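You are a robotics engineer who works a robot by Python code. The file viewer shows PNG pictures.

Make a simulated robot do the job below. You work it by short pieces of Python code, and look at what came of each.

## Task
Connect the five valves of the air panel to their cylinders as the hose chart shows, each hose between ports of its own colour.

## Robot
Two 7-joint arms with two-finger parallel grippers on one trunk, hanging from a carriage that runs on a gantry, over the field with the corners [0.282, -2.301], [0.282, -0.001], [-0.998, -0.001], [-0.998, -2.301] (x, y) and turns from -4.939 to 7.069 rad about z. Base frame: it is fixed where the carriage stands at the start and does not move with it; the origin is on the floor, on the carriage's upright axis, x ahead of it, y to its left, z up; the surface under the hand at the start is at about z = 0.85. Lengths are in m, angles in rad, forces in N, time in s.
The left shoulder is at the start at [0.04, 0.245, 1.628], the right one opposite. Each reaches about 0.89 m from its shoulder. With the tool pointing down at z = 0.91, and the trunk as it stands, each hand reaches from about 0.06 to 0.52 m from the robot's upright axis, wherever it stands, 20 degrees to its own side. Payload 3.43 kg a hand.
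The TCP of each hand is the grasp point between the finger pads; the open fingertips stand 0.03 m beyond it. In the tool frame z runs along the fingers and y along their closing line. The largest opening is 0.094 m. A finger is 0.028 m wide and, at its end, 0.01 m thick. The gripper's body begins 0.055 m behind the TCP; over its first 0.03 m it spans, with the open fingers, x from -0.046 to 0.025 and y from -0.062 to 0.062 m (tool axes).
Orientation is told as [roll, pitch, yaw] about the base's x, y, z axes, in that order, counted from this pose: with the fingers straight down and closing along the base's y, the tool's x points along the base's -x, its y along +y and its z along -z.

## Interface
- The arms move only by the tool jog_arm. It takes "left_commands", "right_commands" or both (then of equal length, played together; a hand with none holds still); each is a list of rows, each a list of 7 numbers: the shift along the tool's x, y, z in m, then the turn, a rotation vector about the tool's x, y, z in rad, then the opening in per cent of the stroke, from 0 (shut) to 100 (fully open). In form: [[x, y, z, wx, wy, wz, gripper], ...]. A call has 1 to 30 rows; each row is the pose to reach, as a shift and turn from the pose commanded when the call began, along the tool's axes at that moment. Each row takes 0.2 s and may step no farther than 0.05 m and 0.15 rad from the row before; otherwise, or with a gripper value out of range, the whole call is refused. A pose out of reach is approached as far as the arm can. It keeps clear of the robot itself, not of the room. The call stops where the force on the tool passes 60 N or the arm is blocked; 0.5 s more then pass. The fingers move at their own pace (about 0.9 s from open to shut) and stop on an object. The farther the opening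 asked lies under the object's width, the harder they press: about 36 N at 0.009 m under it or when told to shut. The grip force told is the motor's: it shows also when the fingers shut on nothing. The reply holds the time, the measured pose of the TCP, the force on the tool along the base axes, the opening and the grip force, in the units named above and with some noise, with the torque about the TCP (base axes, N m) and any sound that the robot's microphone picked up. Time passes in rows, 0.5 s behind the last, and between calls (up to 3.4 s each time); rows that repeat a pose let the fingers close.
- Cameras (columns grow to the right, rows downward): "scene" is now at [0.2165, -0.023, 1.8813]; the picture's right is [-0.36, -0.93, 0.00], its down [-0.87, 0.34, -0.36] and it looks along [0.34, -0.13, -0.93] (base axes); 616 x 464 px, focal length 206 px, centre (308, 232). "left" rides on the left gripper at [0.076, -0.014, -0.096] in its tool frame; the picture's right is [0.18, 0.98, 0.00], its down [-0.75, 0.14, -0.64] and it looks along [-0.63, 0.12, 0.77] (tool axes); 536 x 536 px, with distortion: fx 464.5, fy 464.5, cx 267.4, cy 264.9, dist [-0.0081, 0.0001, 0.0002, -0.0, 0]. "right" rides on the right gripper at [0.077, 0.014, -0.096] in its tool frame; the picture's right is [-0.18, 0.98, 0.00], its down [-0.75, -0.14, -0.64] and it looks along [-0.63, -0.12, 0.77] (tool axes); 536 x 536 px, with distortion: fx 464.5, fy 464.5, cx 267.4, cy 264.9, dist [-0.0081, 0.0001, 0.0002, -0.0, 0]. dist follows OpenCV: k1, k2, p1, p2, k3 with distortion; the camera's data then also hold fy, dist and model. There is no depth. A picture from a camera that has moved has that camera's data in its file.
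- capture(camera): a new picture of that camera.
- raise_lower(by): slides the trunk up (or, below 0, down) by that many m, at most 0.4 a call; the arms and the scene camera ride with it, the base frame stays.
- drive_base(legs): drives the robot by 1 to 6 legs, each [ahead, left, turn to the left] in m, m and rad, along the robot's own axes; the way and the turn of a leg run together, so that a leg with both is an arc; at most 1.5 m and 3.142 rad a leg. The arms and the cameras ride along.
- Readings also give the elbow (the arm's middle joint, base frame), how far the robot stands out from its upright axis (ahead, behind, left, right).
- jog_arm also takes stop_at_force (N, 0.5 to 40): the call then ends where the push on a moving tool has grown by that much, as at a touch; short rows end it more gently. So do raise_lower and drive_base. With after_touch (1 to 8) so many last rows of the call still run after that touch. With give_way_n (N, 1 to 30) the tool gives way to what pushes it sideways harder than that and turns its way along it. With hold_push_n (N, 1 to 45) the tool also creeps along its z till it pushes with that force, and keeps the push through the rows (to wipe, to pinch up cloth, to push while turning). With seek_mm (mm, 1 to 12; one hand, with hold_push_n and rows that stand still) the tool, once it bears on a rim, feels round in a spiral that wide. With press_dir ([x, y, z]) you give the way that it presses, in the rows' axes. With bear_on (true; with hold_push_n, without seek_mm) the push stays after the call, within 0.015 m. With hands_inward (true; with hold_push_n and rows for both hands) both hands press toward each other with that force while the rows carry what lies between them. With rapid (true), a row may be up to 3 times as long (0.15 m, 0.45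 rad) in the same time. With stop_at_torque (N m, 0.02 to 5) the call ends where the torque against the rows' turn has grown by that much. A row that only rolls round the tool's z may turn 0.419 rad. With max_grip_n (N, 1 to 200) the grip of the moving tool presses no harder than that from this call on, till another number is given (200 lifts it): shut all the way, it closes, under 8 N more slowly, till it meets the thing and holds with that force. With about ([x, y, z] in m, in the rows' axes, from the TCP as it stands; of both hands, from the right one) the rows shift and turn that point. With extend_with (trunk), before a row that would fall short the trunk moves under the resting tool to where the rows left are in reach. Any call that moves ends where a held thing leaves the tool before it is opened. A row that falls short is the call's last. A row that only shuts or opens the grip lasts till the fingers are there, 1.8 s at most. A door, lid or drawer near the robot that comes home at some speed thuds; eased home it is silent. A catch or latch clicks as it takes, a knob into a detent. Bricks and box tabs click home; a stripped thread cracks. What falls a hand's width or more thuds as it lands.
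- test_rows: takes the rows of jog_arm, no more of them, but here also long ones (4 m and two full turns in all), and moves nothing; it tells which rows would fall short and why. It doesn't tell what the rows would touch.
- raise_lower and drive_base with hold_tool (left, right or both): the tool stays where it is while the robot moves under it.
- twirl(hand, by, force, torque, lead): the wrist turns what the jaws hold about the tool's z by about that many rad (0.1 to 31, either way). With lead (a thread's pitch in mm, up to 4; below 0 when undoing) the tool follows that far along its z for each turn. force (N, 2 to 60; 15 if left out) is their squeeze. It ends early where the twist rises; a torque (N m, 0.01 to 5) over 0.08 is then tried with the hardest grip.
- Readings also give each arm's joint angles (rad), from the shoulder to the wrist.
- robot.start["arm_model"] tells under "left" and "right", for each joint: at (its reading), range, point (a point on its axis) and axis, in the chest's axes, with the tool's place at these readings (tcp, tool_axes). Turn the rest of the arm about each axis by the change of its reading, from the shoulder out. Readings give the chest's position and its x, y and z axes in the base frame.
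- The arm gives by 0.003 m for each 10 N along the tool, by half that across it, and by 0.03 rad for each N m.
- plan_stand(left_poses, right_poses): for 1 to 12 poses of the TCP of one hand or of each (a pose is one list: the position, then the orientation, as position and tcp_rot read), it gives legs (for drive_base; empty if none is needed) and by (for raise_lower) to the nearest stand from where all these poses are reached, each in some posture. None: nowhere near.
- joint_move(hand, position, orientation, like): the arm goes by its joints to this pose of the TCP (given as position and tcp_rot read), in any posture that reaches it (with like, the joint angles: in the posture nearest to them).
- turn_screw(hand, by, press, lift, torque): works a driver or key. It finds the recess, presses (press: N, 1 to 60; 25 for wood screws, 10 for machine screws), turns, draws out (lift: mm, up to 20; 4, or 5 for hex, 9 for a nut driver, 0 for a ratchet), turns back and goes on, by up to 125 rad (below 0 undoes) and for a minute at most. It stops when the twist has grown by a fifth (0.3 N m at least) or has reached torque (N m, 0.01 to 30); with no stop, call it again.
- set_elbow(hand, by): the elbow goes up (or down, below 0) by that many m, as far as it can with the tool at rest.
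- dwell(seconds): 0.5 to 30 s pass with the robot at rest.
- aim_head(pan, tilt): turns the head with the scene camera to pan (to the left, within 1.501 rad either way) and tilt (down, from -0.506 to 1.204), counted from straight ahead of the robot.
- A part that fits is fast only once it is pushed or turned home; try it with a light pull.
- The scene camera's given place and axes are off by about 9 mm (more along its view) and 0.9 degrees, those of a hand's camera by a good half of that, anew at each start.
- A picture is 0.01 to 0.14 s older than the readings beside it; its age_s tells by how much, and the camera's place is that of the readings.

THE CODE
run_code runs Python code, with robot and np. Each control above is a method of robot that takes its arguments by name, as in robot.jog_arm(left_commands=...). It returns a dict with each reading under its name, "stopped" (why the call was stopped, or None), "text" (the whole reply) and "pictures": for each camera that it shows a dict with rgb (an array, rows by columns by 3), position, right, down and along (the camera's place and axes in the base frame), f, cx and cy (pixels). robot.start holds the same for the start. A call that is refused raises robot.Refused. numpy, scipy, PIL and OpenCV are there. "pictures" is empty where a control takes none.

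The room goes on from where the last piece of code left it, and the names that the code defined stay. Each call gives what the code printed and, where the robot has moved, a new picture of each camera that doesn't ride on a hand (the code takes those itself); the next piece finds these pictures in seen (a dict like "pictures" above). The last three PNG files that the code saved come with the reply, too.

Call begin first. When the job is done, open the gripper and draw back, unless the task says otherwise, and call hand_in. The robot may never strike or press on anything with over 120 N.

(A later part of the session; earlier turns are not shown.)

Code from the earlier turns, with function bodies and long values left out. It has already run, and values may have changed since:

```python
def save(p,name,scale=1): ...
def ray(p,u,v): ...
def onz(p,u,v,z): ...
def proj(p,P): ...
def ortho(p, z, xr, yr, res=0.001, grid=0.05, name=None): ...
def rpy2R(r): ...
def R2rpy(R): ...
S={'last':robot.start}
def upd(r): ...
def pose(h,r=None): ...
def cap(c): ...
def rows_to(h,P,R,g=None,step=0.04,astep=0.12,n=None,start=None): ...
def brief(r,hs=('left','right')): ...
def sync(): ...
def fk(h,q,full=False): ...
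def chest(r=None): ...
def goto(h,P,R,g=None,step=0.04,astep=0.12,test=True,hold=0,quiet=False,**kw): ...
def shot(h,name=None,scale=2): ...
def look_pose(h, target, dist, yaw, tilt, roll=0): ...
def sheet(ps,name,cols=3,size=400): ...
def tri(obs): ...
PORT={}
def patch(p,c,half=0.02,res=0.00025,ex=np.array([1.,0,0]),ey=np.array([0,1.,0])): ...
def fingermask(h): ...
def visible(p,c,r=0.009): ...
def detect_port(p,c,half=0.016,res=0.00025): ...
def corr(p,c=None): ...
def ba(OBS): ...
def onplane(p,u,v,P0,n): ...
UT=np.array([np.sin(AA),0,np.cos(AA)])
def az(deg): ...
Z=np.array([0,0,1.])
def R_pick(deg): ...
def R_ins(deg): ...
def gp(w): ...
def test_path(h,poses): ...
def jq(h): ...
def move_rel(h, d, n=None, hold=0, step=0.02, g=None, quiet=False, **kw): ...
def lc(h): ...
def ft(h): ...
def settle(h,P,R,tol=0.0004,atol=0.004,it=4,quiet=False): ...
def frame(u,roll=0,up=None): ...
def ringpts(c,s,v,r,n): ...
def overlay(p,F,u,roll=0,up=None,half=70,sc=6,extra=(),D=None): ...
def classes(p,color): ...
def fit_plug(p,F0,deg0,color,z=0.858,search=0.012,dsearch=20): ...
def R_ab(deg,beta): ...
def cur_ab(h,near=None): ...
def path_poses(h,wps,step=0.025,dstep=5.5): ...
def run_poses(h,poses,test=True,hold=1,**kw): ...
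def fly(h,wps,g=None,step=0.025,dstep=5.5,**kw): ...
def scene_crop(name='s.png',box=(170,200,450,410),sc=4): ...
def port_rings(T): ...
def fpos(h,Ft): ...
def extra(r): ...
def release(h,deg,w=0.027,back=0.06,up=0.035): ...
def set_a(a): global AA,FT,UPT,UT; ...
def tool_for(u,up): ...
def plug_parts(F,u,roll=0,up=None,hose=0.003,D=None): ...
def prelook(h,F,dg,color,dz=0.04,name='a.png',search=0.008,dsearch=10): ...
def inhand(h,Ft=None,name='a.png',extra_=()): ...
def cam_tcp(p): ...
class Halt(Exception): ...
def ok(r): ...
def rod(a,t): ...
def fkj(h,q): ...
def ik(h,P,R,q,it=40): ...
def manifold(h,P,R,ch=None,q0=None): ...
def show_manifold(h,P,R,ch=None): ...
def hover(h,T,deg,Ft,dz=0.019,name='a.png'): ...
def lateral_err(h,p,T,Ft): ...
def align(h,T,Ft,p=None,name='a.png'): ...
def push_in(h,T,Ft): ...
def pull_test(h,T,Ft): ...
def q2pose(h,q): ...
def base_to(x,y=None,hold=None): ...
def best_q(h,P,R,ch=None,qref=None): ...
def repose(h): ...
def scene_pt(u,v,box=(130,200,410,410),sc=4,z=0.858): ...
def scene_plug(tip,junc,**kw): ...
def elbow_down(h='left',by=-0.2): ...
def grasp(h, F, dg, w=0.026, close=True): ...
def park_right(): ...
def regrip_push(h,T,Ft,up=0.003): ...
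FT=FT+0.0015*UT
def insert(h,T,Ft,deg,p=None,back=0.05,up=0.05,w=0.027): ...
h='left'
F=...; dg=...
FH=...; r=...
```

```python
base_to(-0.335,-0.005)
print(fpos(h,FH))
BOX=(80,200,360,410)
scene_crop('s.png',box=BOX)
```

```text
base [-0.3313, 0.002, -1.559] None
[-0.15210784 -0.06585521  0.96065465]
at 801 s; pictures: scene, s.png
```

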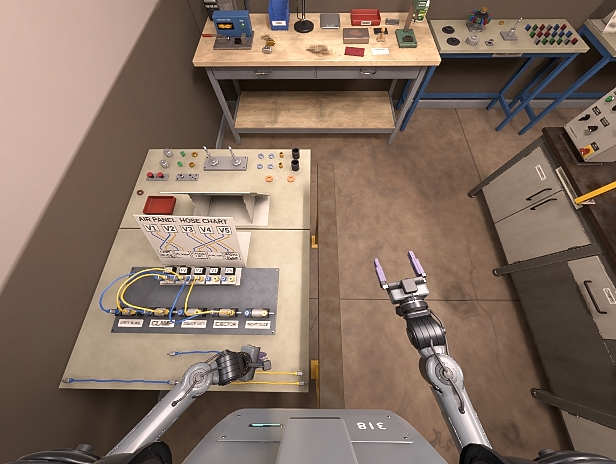

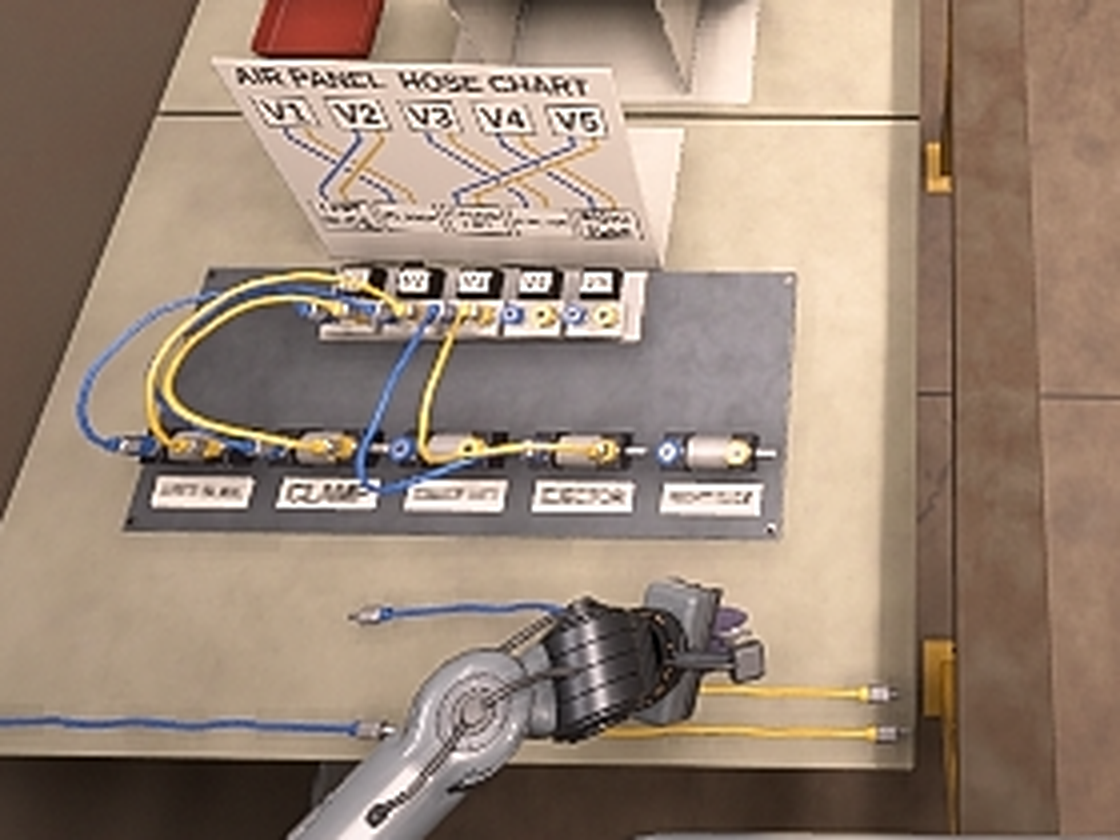

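```python
T=PORT['C5b']
r=fly(h,[((-0.13,-0.12,0.975),130,70),((-0.08,-0.19,0.972),103,88),(T+0.04*Z,100,90)]); jq(h)
if r is not None:
    p=hover(h,T,100,FH)
    scene_crop('s.png',box=BOX)
```

```text
left pos [-0.0601, -0.2031, 0.9946] rot [0.002, -0.786, -1.394] F [0.7, -0.6, -0.2] T [0.0, 0.05, -0.01] w 0.0168 gf 35.7
left q [-0.372, 0.728, -1.133, 1.658, 0.967, -0.443, 0.784] elbow [0.1171, 0.0505, 1.3707]
settle 1 [-0.1  0.5  0.5] [0.    0.    0.004]
at 810 s; pictures: scene, a.png, s.png
```

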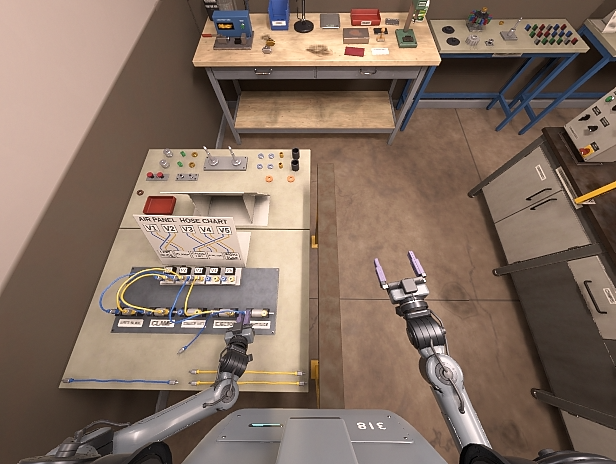

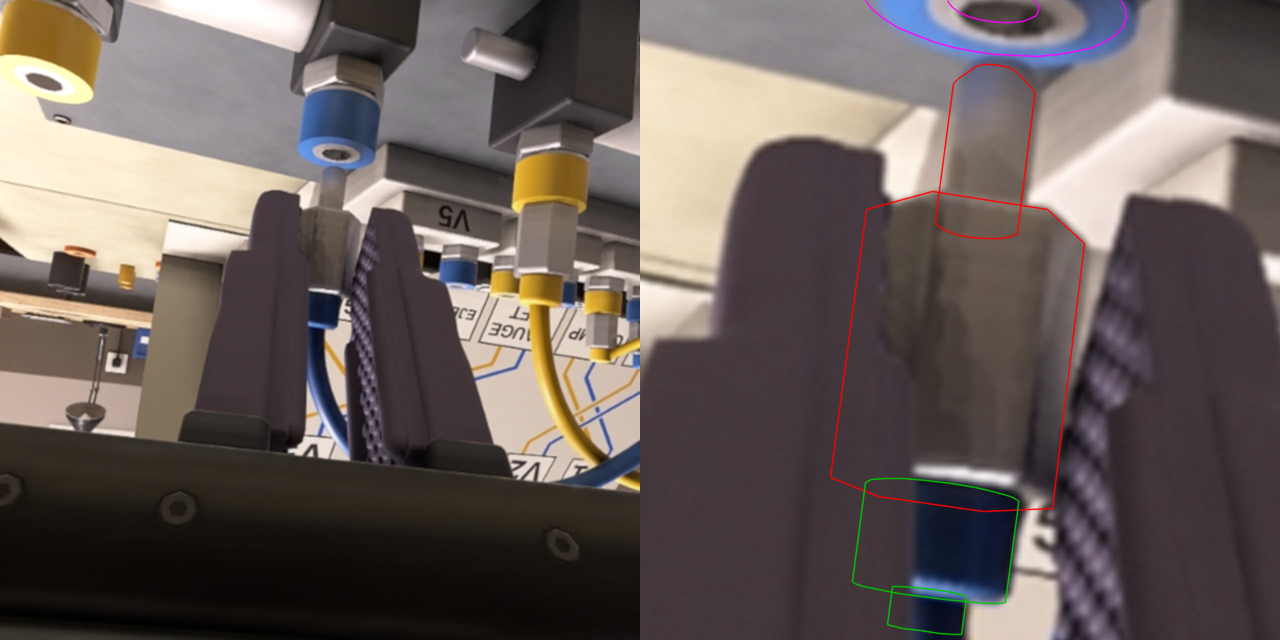

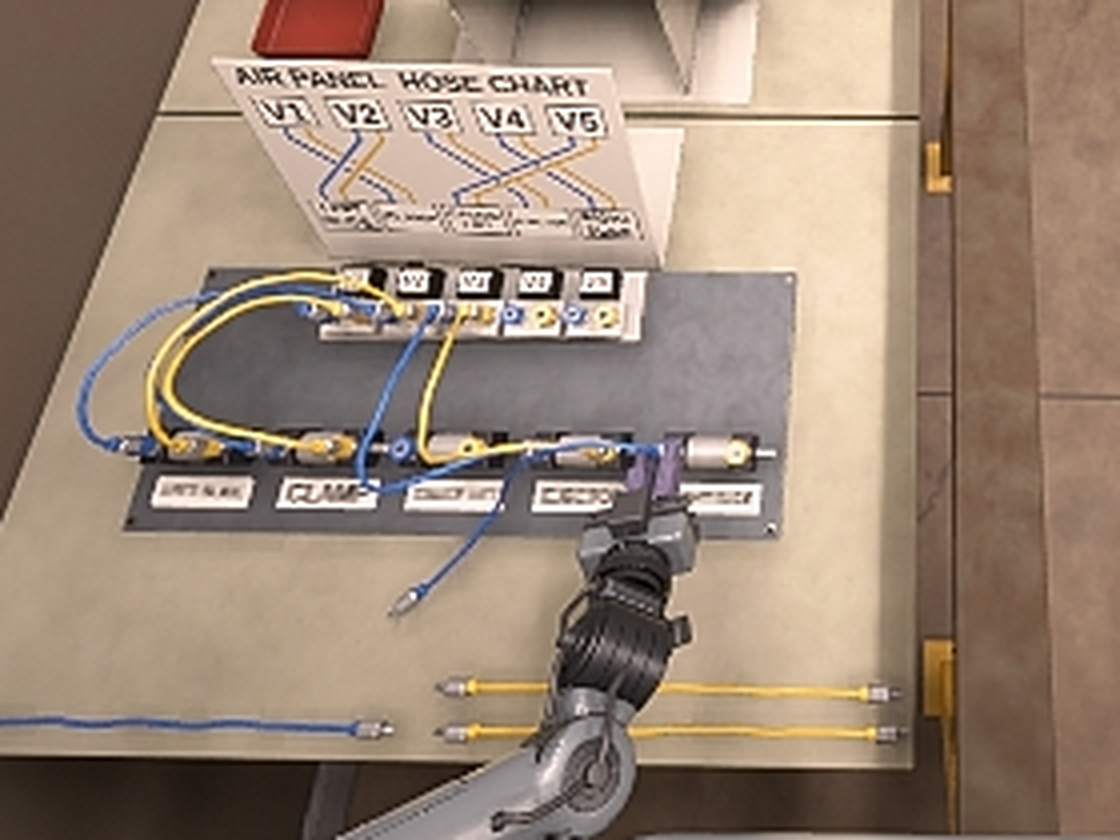

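```python
insert(h,T,FH,100,p,back=0.05,up=0.05)
scene_crop('s.png',box=BOX)
```

```text
lat vis 0.2 (score 79, px off [3.3 3.5]) pic -1.0 tcp -0.2 | depth pic -0.2 tcp -0.5 | z 19.5
first stop [0.1 0.5 7.1] [-0.1, 0.1, 0.2]
   [0.3 0.4 7.1] [-1.8, 0.2, 3.1] [-0.07, 0.07, -0.04]
   [0.3 0.4 7.1] [-0.8, 1.7, 6.8] [-0.11, 0.03, -0.02]
   [0.3 0.5 6.8] [-1.6, 1.9, 9.8] [-0.21, -0.04, -0.03]
   [0.5 0.7 6. ] [-0.1, 1.9, 11.6] [-0.19, -0.03, -0.02]
   [0.4 0.3 6.3] [-1.1, 2.7, 13.3] [-0.24, -0.01, -0.03]
   [ 0.7 -0.7  5.1] [-0.4, 1.6, 16.1] [-0.33, -0.05, 0.02]
  > heard: snap
   [ 0.1 -1.2  1.4] [-1.3, 0.6, 11.8] [-0.25, -0.09, -0.02]
   [ 1.2 -0.5  1.5] [0.0, 1.0, 11.2] [-0.27, 0.0, 0.0]
   [ 1.2 -0.5  1.4] [-0.6, 2.2, 17.3] [-0.33, -0.1, -0.02]
snap True
pull -7.1 [ 1.2 -0.1  1.3]
eased [-2.2, -1.6, 1.2]
held True
left pos [-0.0674, -0.1546, 1.0041] rot [-0.008, -0.782, -1.391] F [-0.2, 1.1, 1.1] T [-0.01, -0.04, 0.0] w 0.027 gf 0.2
at 827 s; pictures: scene, a.png, b.png, s.png
```

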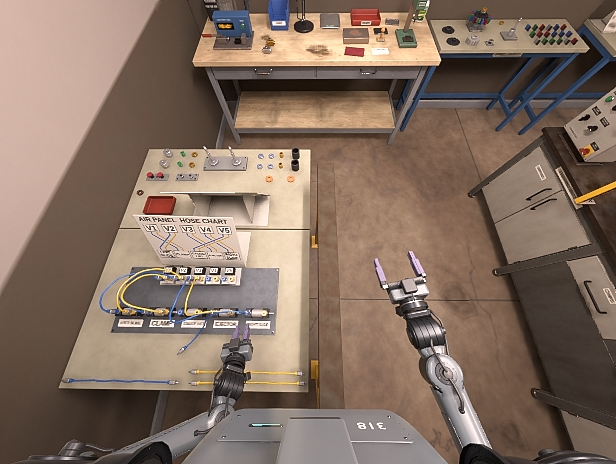

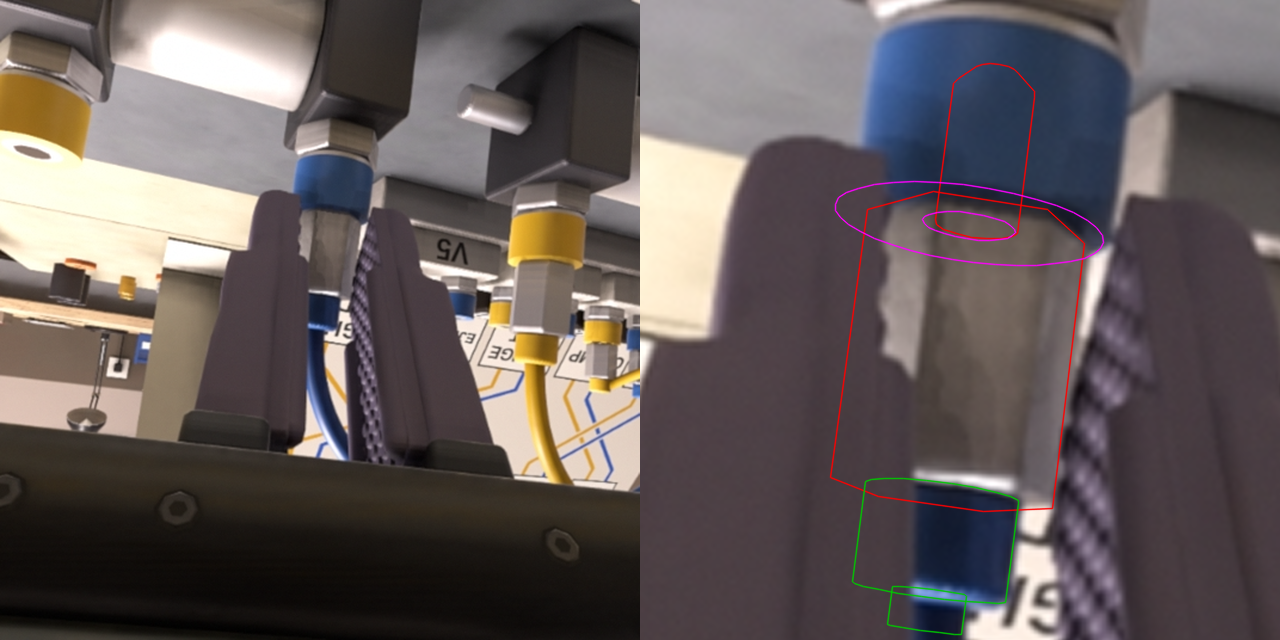

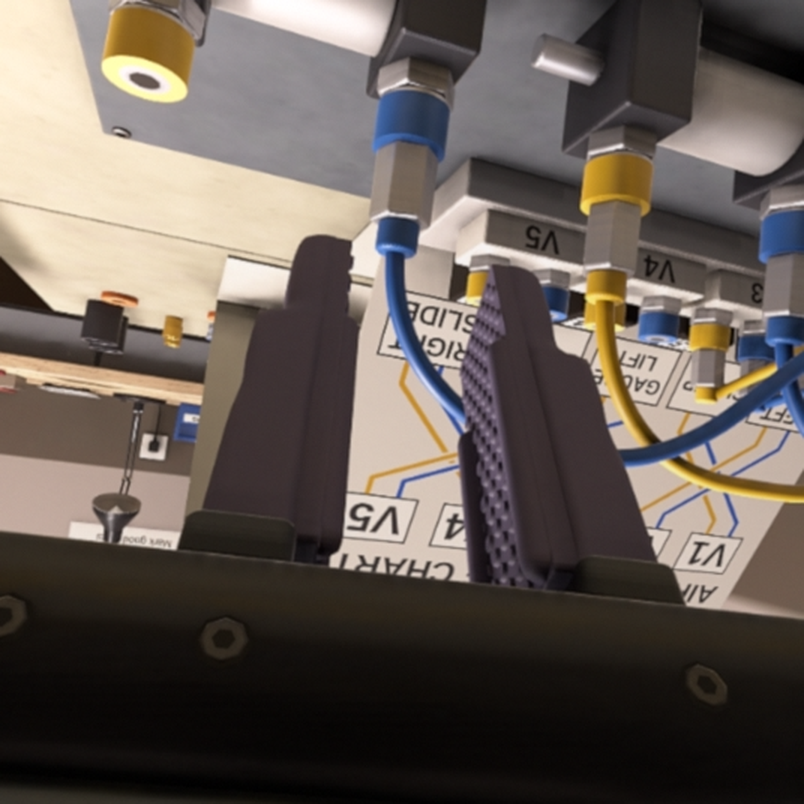

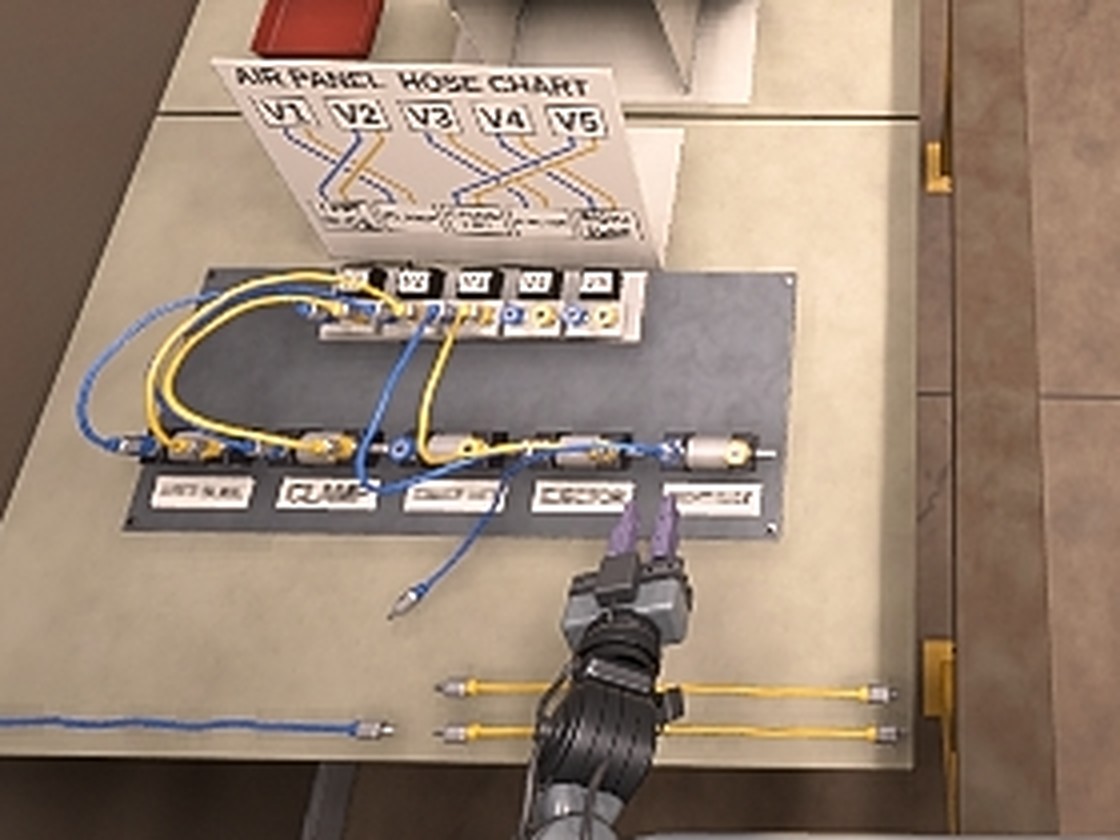

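```python
Fb,db=scene_plug((390,617),(417,595),box=BOX)
```

```text
scene plug [ 0.238 -0.062  0.858] 41
at 827 s; pictures: none, as the robot has not moved
```

```python
r=fly(h,[((-0.04,-0.09,1.02),85,65),((0.06,-0.04,1.02),45,40)],g=40); elbow_down()
r=fly(h,[((0.22,-0.05,0.95),25,15)]); jq(h)
if r is not None:
    r=fly(h,[((Fb[0],Fb[1],0.91),27,0)],g=55,hold=3)
    p=corr(shot(h)); F,dg,s_=fit_plug(p,np.array([Fb[0],Fb[1],0.858]),db,'b',search=0.012,dsearch=20); print('fit',F.round(4),round(dg,1),round(s_,1))
    sheet([p['rgb'],overlay(p,F,az(dg),half=60,sc=5)],'a.png',cols=2,size=640); jq(h)
    scene_crop('s.png',box=BOX)
```

```text
left pos [0.0542, -0.0434, 1.059] rot [0.002, 0.089, -2.355] F [-0.3, 1.2, -0.7] T [-0.02, 0.01, -0.03] w 0.0379 gf 0.1
left q [-0.979, 0.077, 0.508, 2.065, -0.846, -1.052, -0.281] elbow [-0.0511, 0.2269, 1.417]
left pos [0.2005, -0.0599, 0.9819] rot [0.0, 0.524, -2.702] F [0.3, 0.1, 0.1] T [0.03, 0.01, 0.0] w 0.0379 gf 0.0
left q [-0.803, 0.656, 0.002, 1.618, -0.22, -1.107, -0.553] elbow [0.116, 0.1356, 1.4226]
left pos [0.2123, -0.0742, 0.9335] rot [0.003, 0.782, -2.674] F [0.8, -0.4, 0.0] T [-0.04, 0.02, 0.04] w 0.0519 gf 0.1
fit [ 0.2351 -0.0663  0.858 ] 42.0 -4.9
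left q [-0.459, 0.688, -0.436, 1.29, 0.049, -1.255, -0.546] elbow [0.1145, 0.0563, 1.3752]
at 838 s; pictures: scene, a.png, s.png
```

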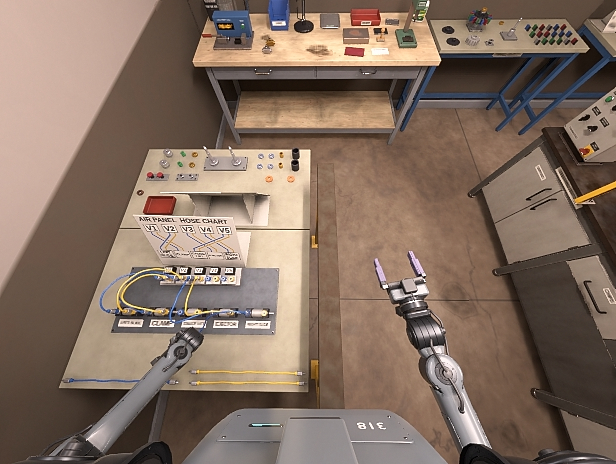

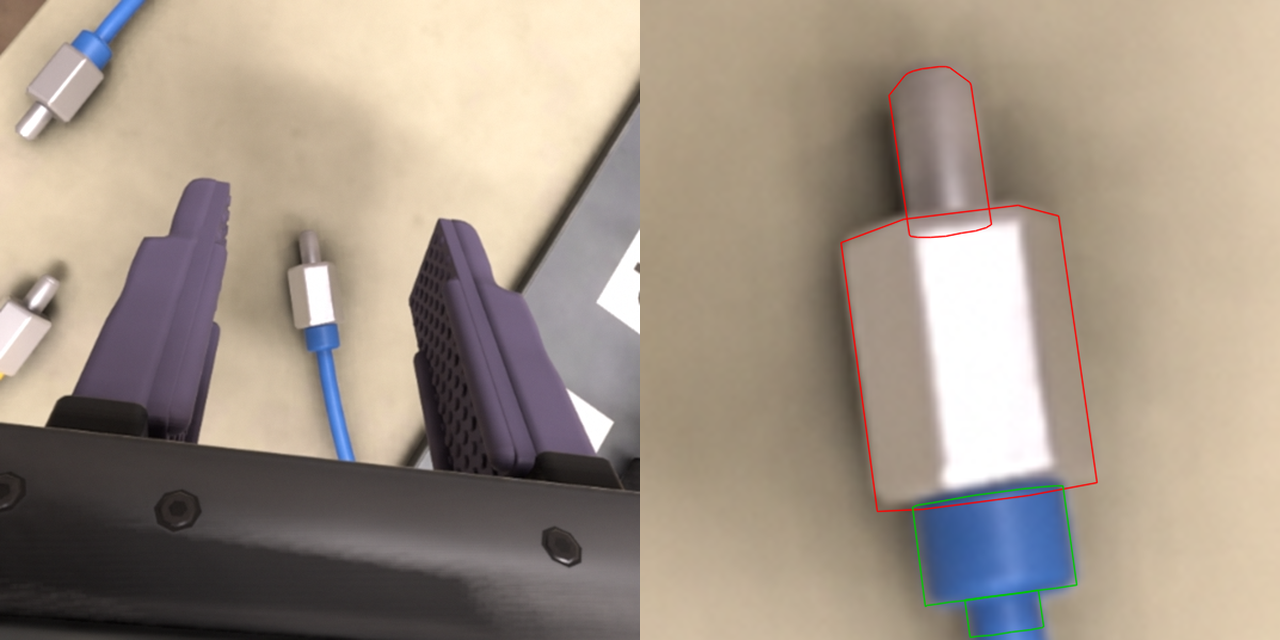

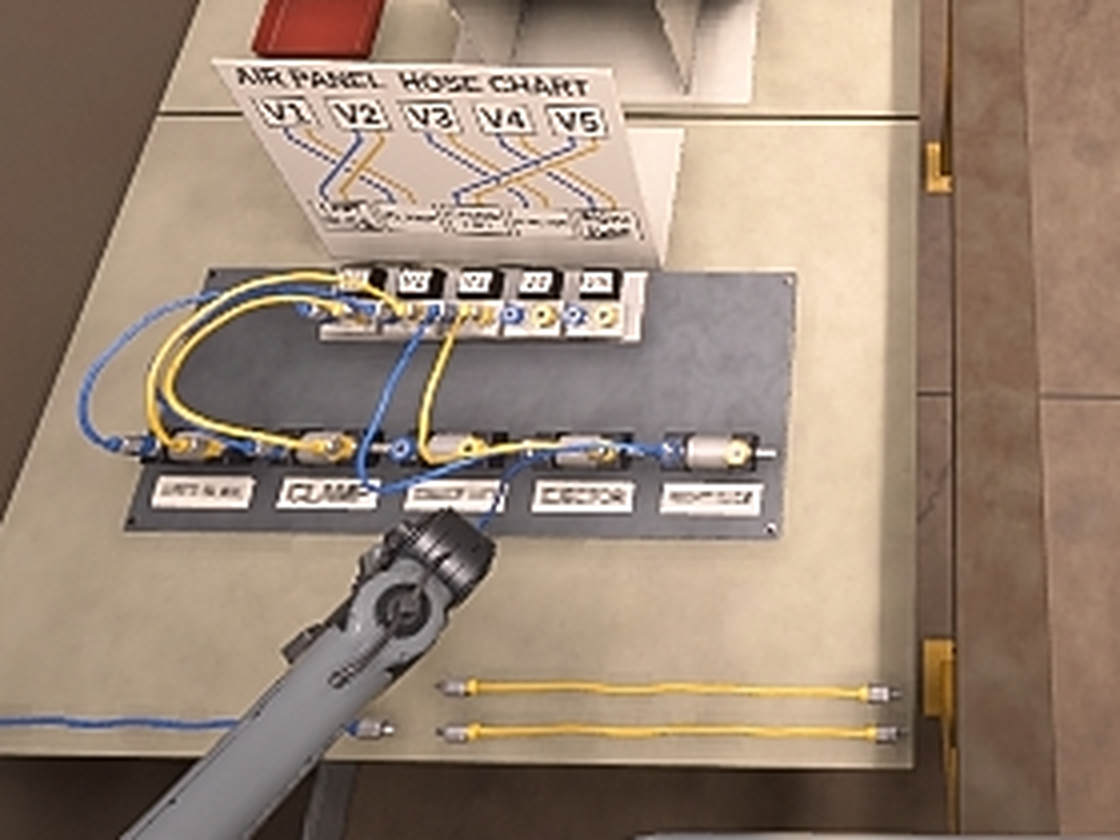

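```python
p=corr(shot(h)); F,dg,s_=fit_plug(p,F,dg,'b',search=0.004,dsearch=6); print(F,dg)
new=31; F2=F-0.011*az(dg)+0.011*az(new)
r=grasp(h,F2,new,0.030)
if r is not None:
    r=fly(h,[((F2[0]-0.005,F2[1],0.90),new,0),((0.20,-0.07,0.96),new,15)]); jq(h)
    inhand(h,FH,'a.png')
    scene_crop('s.png',box=BOX)
```

```text
[ 0.23515159 -0.06636821  0.858     ] 41.54854606096644
lc [ 0.2203 -0.0763  0.8516] err [-0.4  0.2  0.4] None
left pos [0.2104, -0.0823, 0.8826] rot [0.0, 0.785, -2.597] F [-0.4, -0.6, -0.6] T [0.0, 0.03, 0.02] w 0.0173 gf 35.9
left pos [0.1823, -0.0814, 0.9918] rot [0.004, 0.527, -2.597] F [0.0, -0.1, -0.2] T [0.01, -0.05, 0.0] w 0.0173 gf 35.8
left q [-0.752, 0.532, 0.089, 1.66, -0.213, -1.239, -0.621] elbow [0.0812, 0.1394, 1.3969]
at 845 s; pictures: scene, a.png, s.png
```

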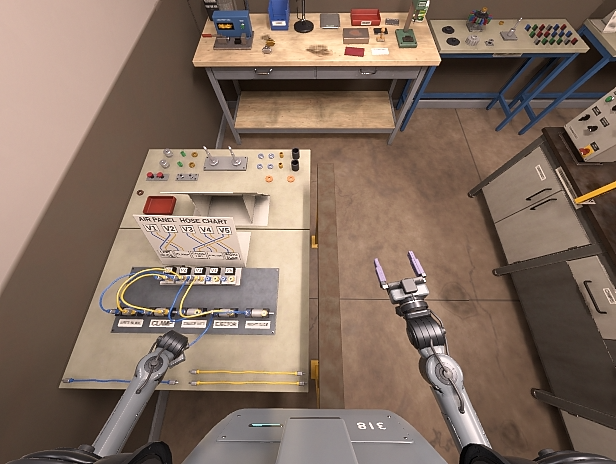

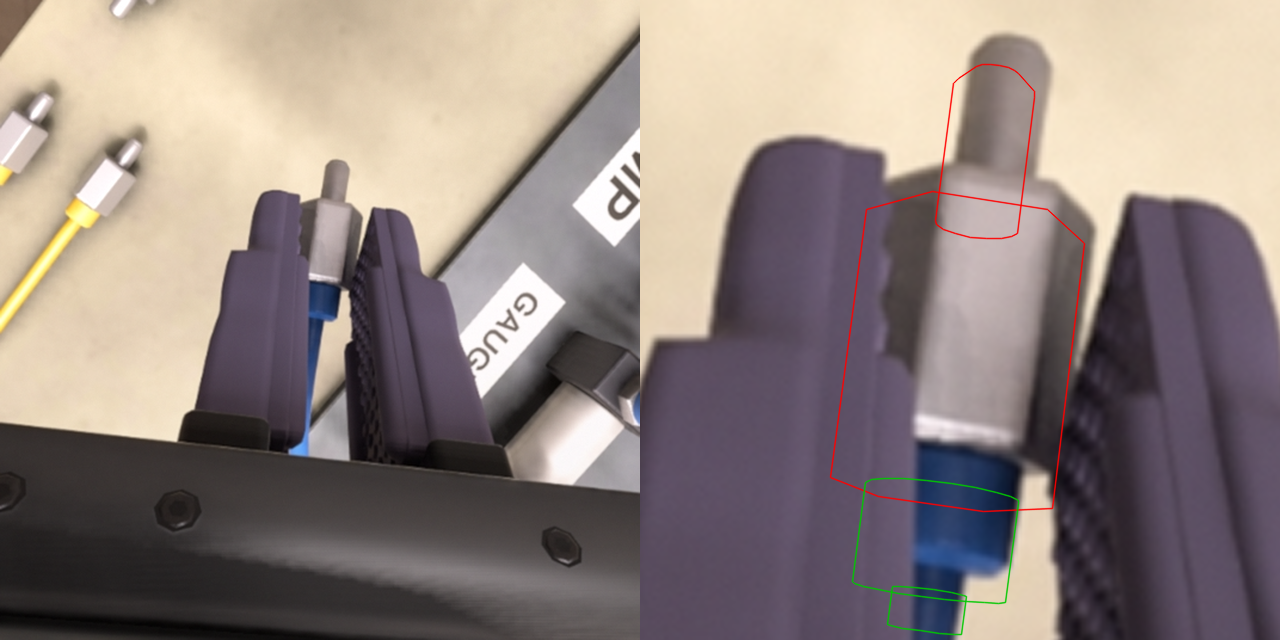

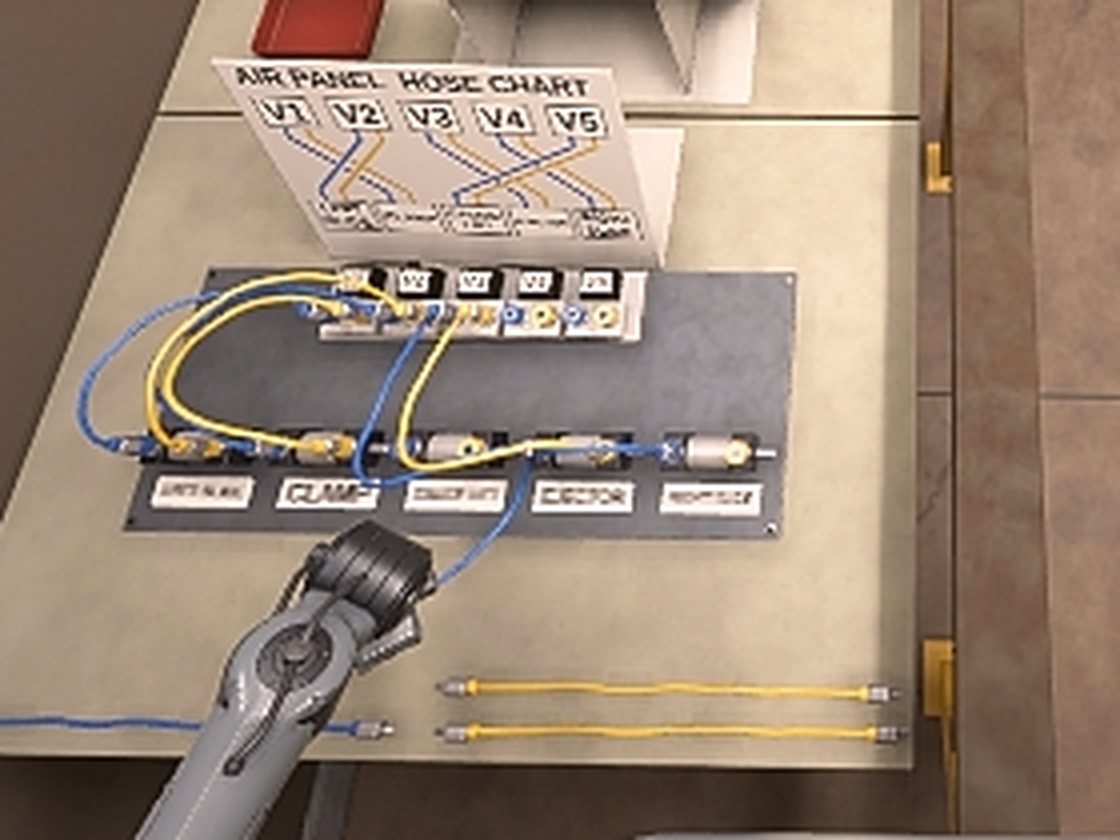

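```python
FH2=FH+0.0024*UT
r=fly(h,[((0.10,-0.10,1.10),50,40),((-0.02,-0.15,1.19),75,60),((-0.16,-0.19,1.08),95,70)]); jq(h)
scene_crop('s.png',box=BOX)
```

```text
TEST: left hand would fall short: row 13, 14, 15, 16, 17, 18, 19, 20, 21, 22 (row 13: joint 4, 5 at its end (1 is at the shoulder); short by 0.017 m and 0.052 rad; another posture of the arm reaches the last pose; with extend_with the robot looks for a place from which the rows are in reach) 22
left q [-0.752, 0.532, 0.089, 1.66, -0.213, -1.239, -0.621] elbow [0.0812, 0.1394, 1.3969]
at 845 s; pictures: scene, s.png
```

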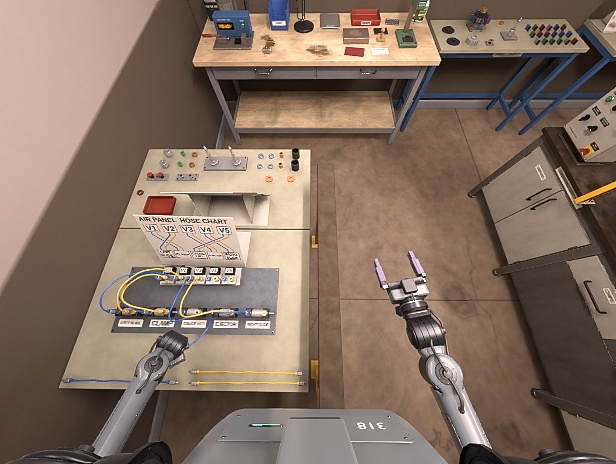

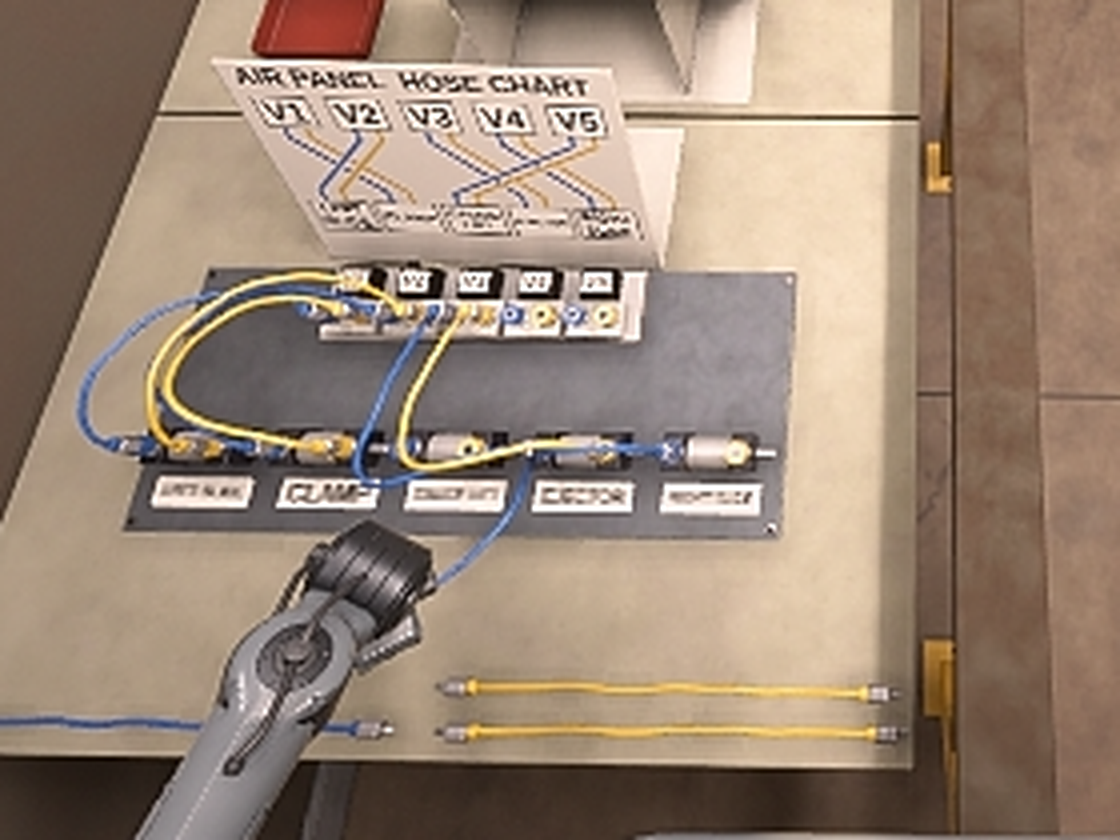

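```python
def tp(wps):
    ps=path_poses(h,wps); idx=np.unique(np.linspace(0,len(ps)-1,min(30,len(ps))).round().astype(int))
    print(len(ps),test_path(h,[ps[i] for i in idx])[:260])
T=PORT['V4b']
tail=[((-0.15,-0.30,1.04),140,80),((-0.03,-0.36,1.02),175,85),((0.094,-0.375,1.0),190,87),(T+0.05*Z,195,90)]
tp([((0.10,-0.12,1.10),50,50),((-0.01,-0.20,1.17),80,75),((-0.14,-0.23,1.08),100,82)]+tail)
tp([((0.10,-0.12,1.10),40,60),((-0.01,-0.20,1.15),60,80),((-0.14,-0.23,1.08),100,85)]+tail)
tp([((0.10,-0.12,1.10),70,50),((-0.01,-0.22,1.15),110,70),((-0.13,-0.26,1.08),130,80)]+tail)
tp([((0.12,-0.12,1.12),90,50),((0.03,-0.24,1.19),130,70),((-0.11,-0.30,1.10),150,80)]+tail[1:])
```

```text
47 left hand would fall short: row 23, 24, 25, 26, 27 (row 23: the arm would meet the robot's body; short by 0.035 m and 0.175 rad; another posture of the arm reaches the last pose; with extend_with the robot looks for a place from which the rows are in reach)
47 left hand would fall short: row 23, 24, 25, 26, 27 (row 23: the arm would meet the robot's body; short by 0.034 m and 0.175 rad; another posture of the arm reaches the last pose; with extend_with the robot looks for a place from which the rows are in reach)
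44 left hand would fall short: row 22, 23, 24, 25, 26, 27 (row 22: the arm would meet the robot's body; short by 0.017 m and 0.07 rad; another posture of the arm reaches the last pose; with extend_with the robot looks for a place from which the rows are in reach)
45 every row is in reach
at 845 s; pictures: scene
```

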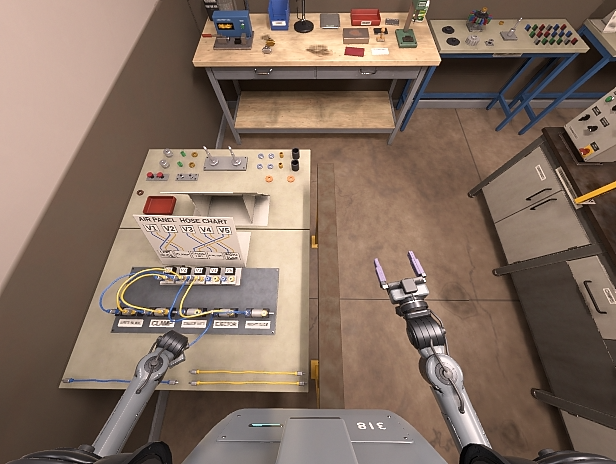

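```python
r=fly(h,[((0.12,-0.12,1.12),90,50),((0.03,-0.24,1.19),130,70),((-0.11,-0.30,1.10),150,80)]); jq(h)
scene_crop('s.png',box=BOX)
shot(h,'b.png',1.3)
```

```text
left pos [-0.1269, -0.2903, 1.1333] rot [-0.002, -0.605, -0.523] F [0.5, 0.2, -0.1] T [-0.02, 0.05, -0.01] w 0.0173 gf 36.1
left q [0.3, 0.73, -1.342, 2.065, 0.054, -1.843, 2.26] elbow [0.1145, -0.123, 1.3691]
at 854 s; pictures: scene, s.png, b.png
```

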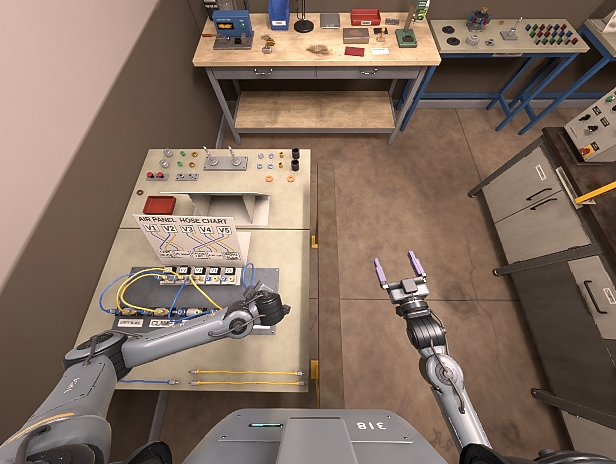

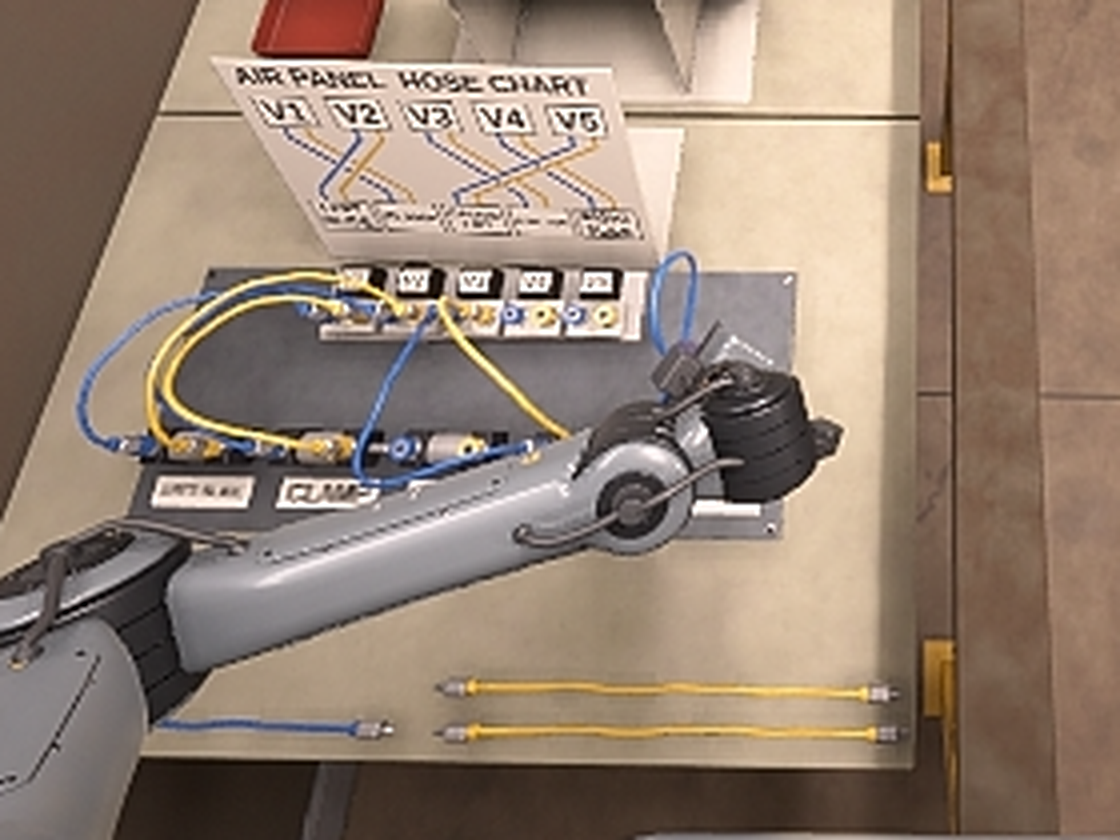

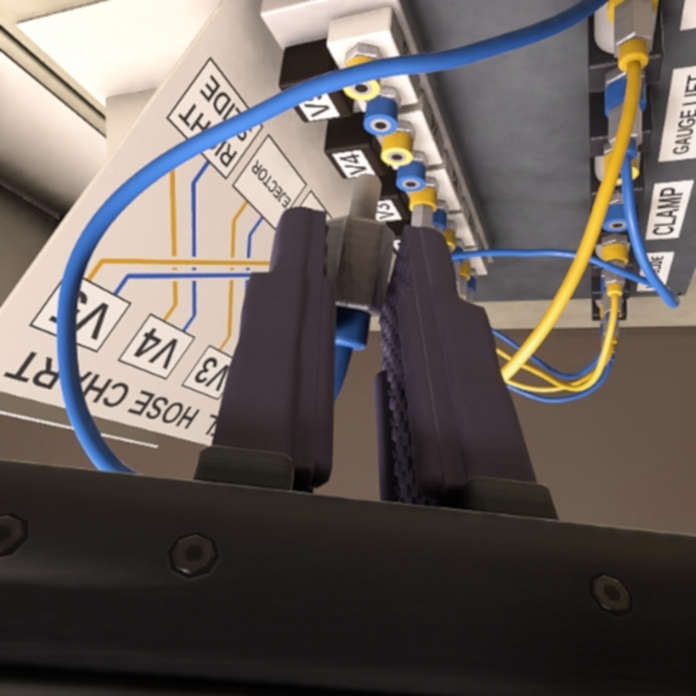

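```python
r=fly(h,[((-0.15,-0.34,1.05),150,82),((-0.12,-0.38,1.01),160,85)]); jq(h)
scene_crop('s.png',box=BOX)
shot(h,'b.png',1.3)
```

```text
left pos [-0.1402, -0.373, 1.04] rot [0.002, -0.702, -0.347] F [0.1, 0.4, 0.6] T [0.0, -0.01, -0.01] w 0.0173 gf 36.0
left q [0.374, 0.438, -1.302, 1.496, 0.08, -1.721, 2.292] elbow [0.0307, -0.1615, 1.3323]
at 856 s; pictures: scene, s.png, b.png
```

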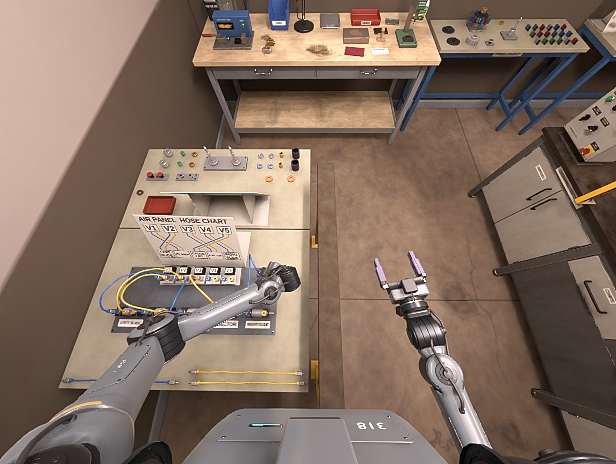

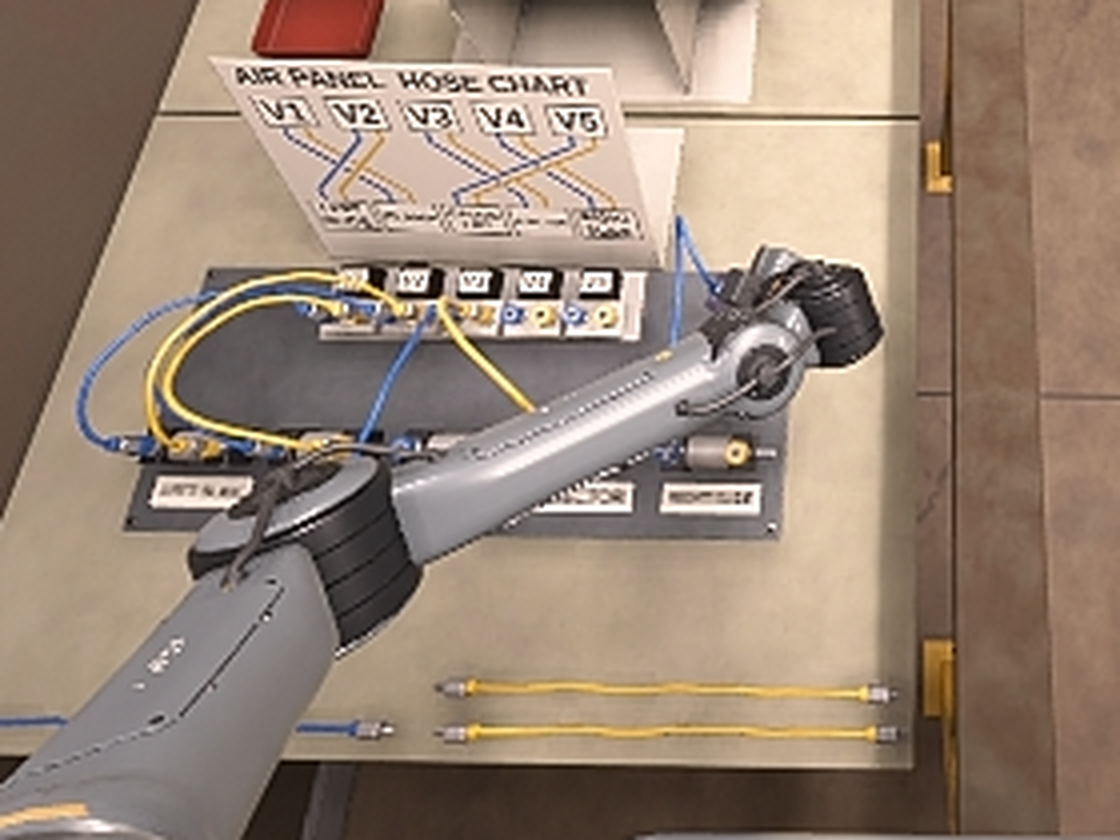

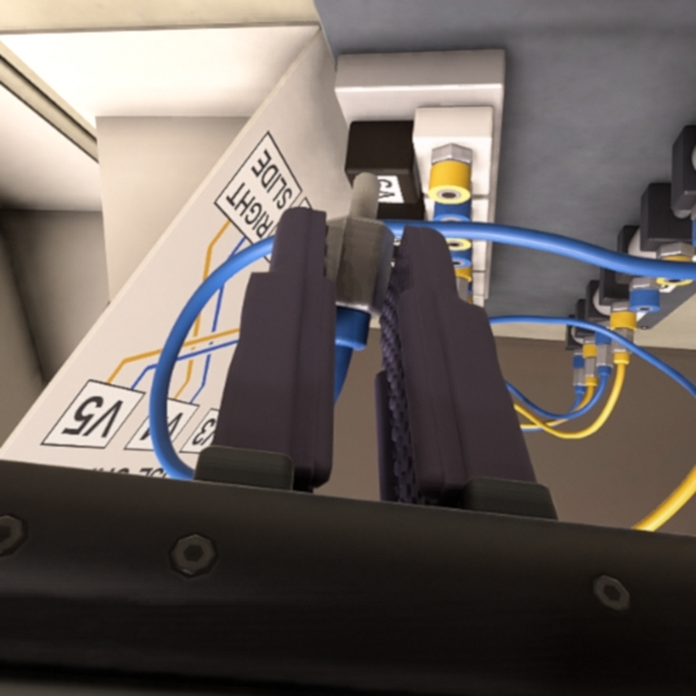

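```python
tp([((-0.12,-0.45,1.06),195,70)])
tp([((-0.13,-0.50,1.06),200,60)])
tp([((-0.10,-0.52,1.06),190,70)])
tp([((-0.10,-0.50,1.10),210,50)])
```

```text
7 every row is in reach
9 every row is in reach
7 every row is in reach
12 every row is in reach
at 856 s; pictures: scene
```

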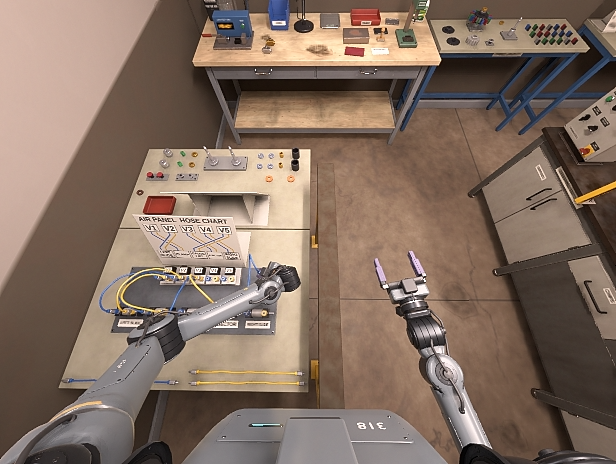

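```python
r=fly(h,[((-0.13,-0.49,1.05),205,60)]); jq(h)
scene_crop('s.png',box=BOX)
shot(h,'b.png',1.3)
```

```text
left pos [-0.1365, -0.4929, 1.0883] rot [0.002, -0.263, 0.43] F [0.9, 0.7, -0.7] T [0.06, 0.02, 0.02] w 0.0173 gf 36.5
left q [0.325, 0.089, -0.45, 1.26, 0.258, -1.717, 2.117] elbow [-0.0722, -0.1708, 1.3143]
at 858 s; pictures: scene, s.png, b.png
```

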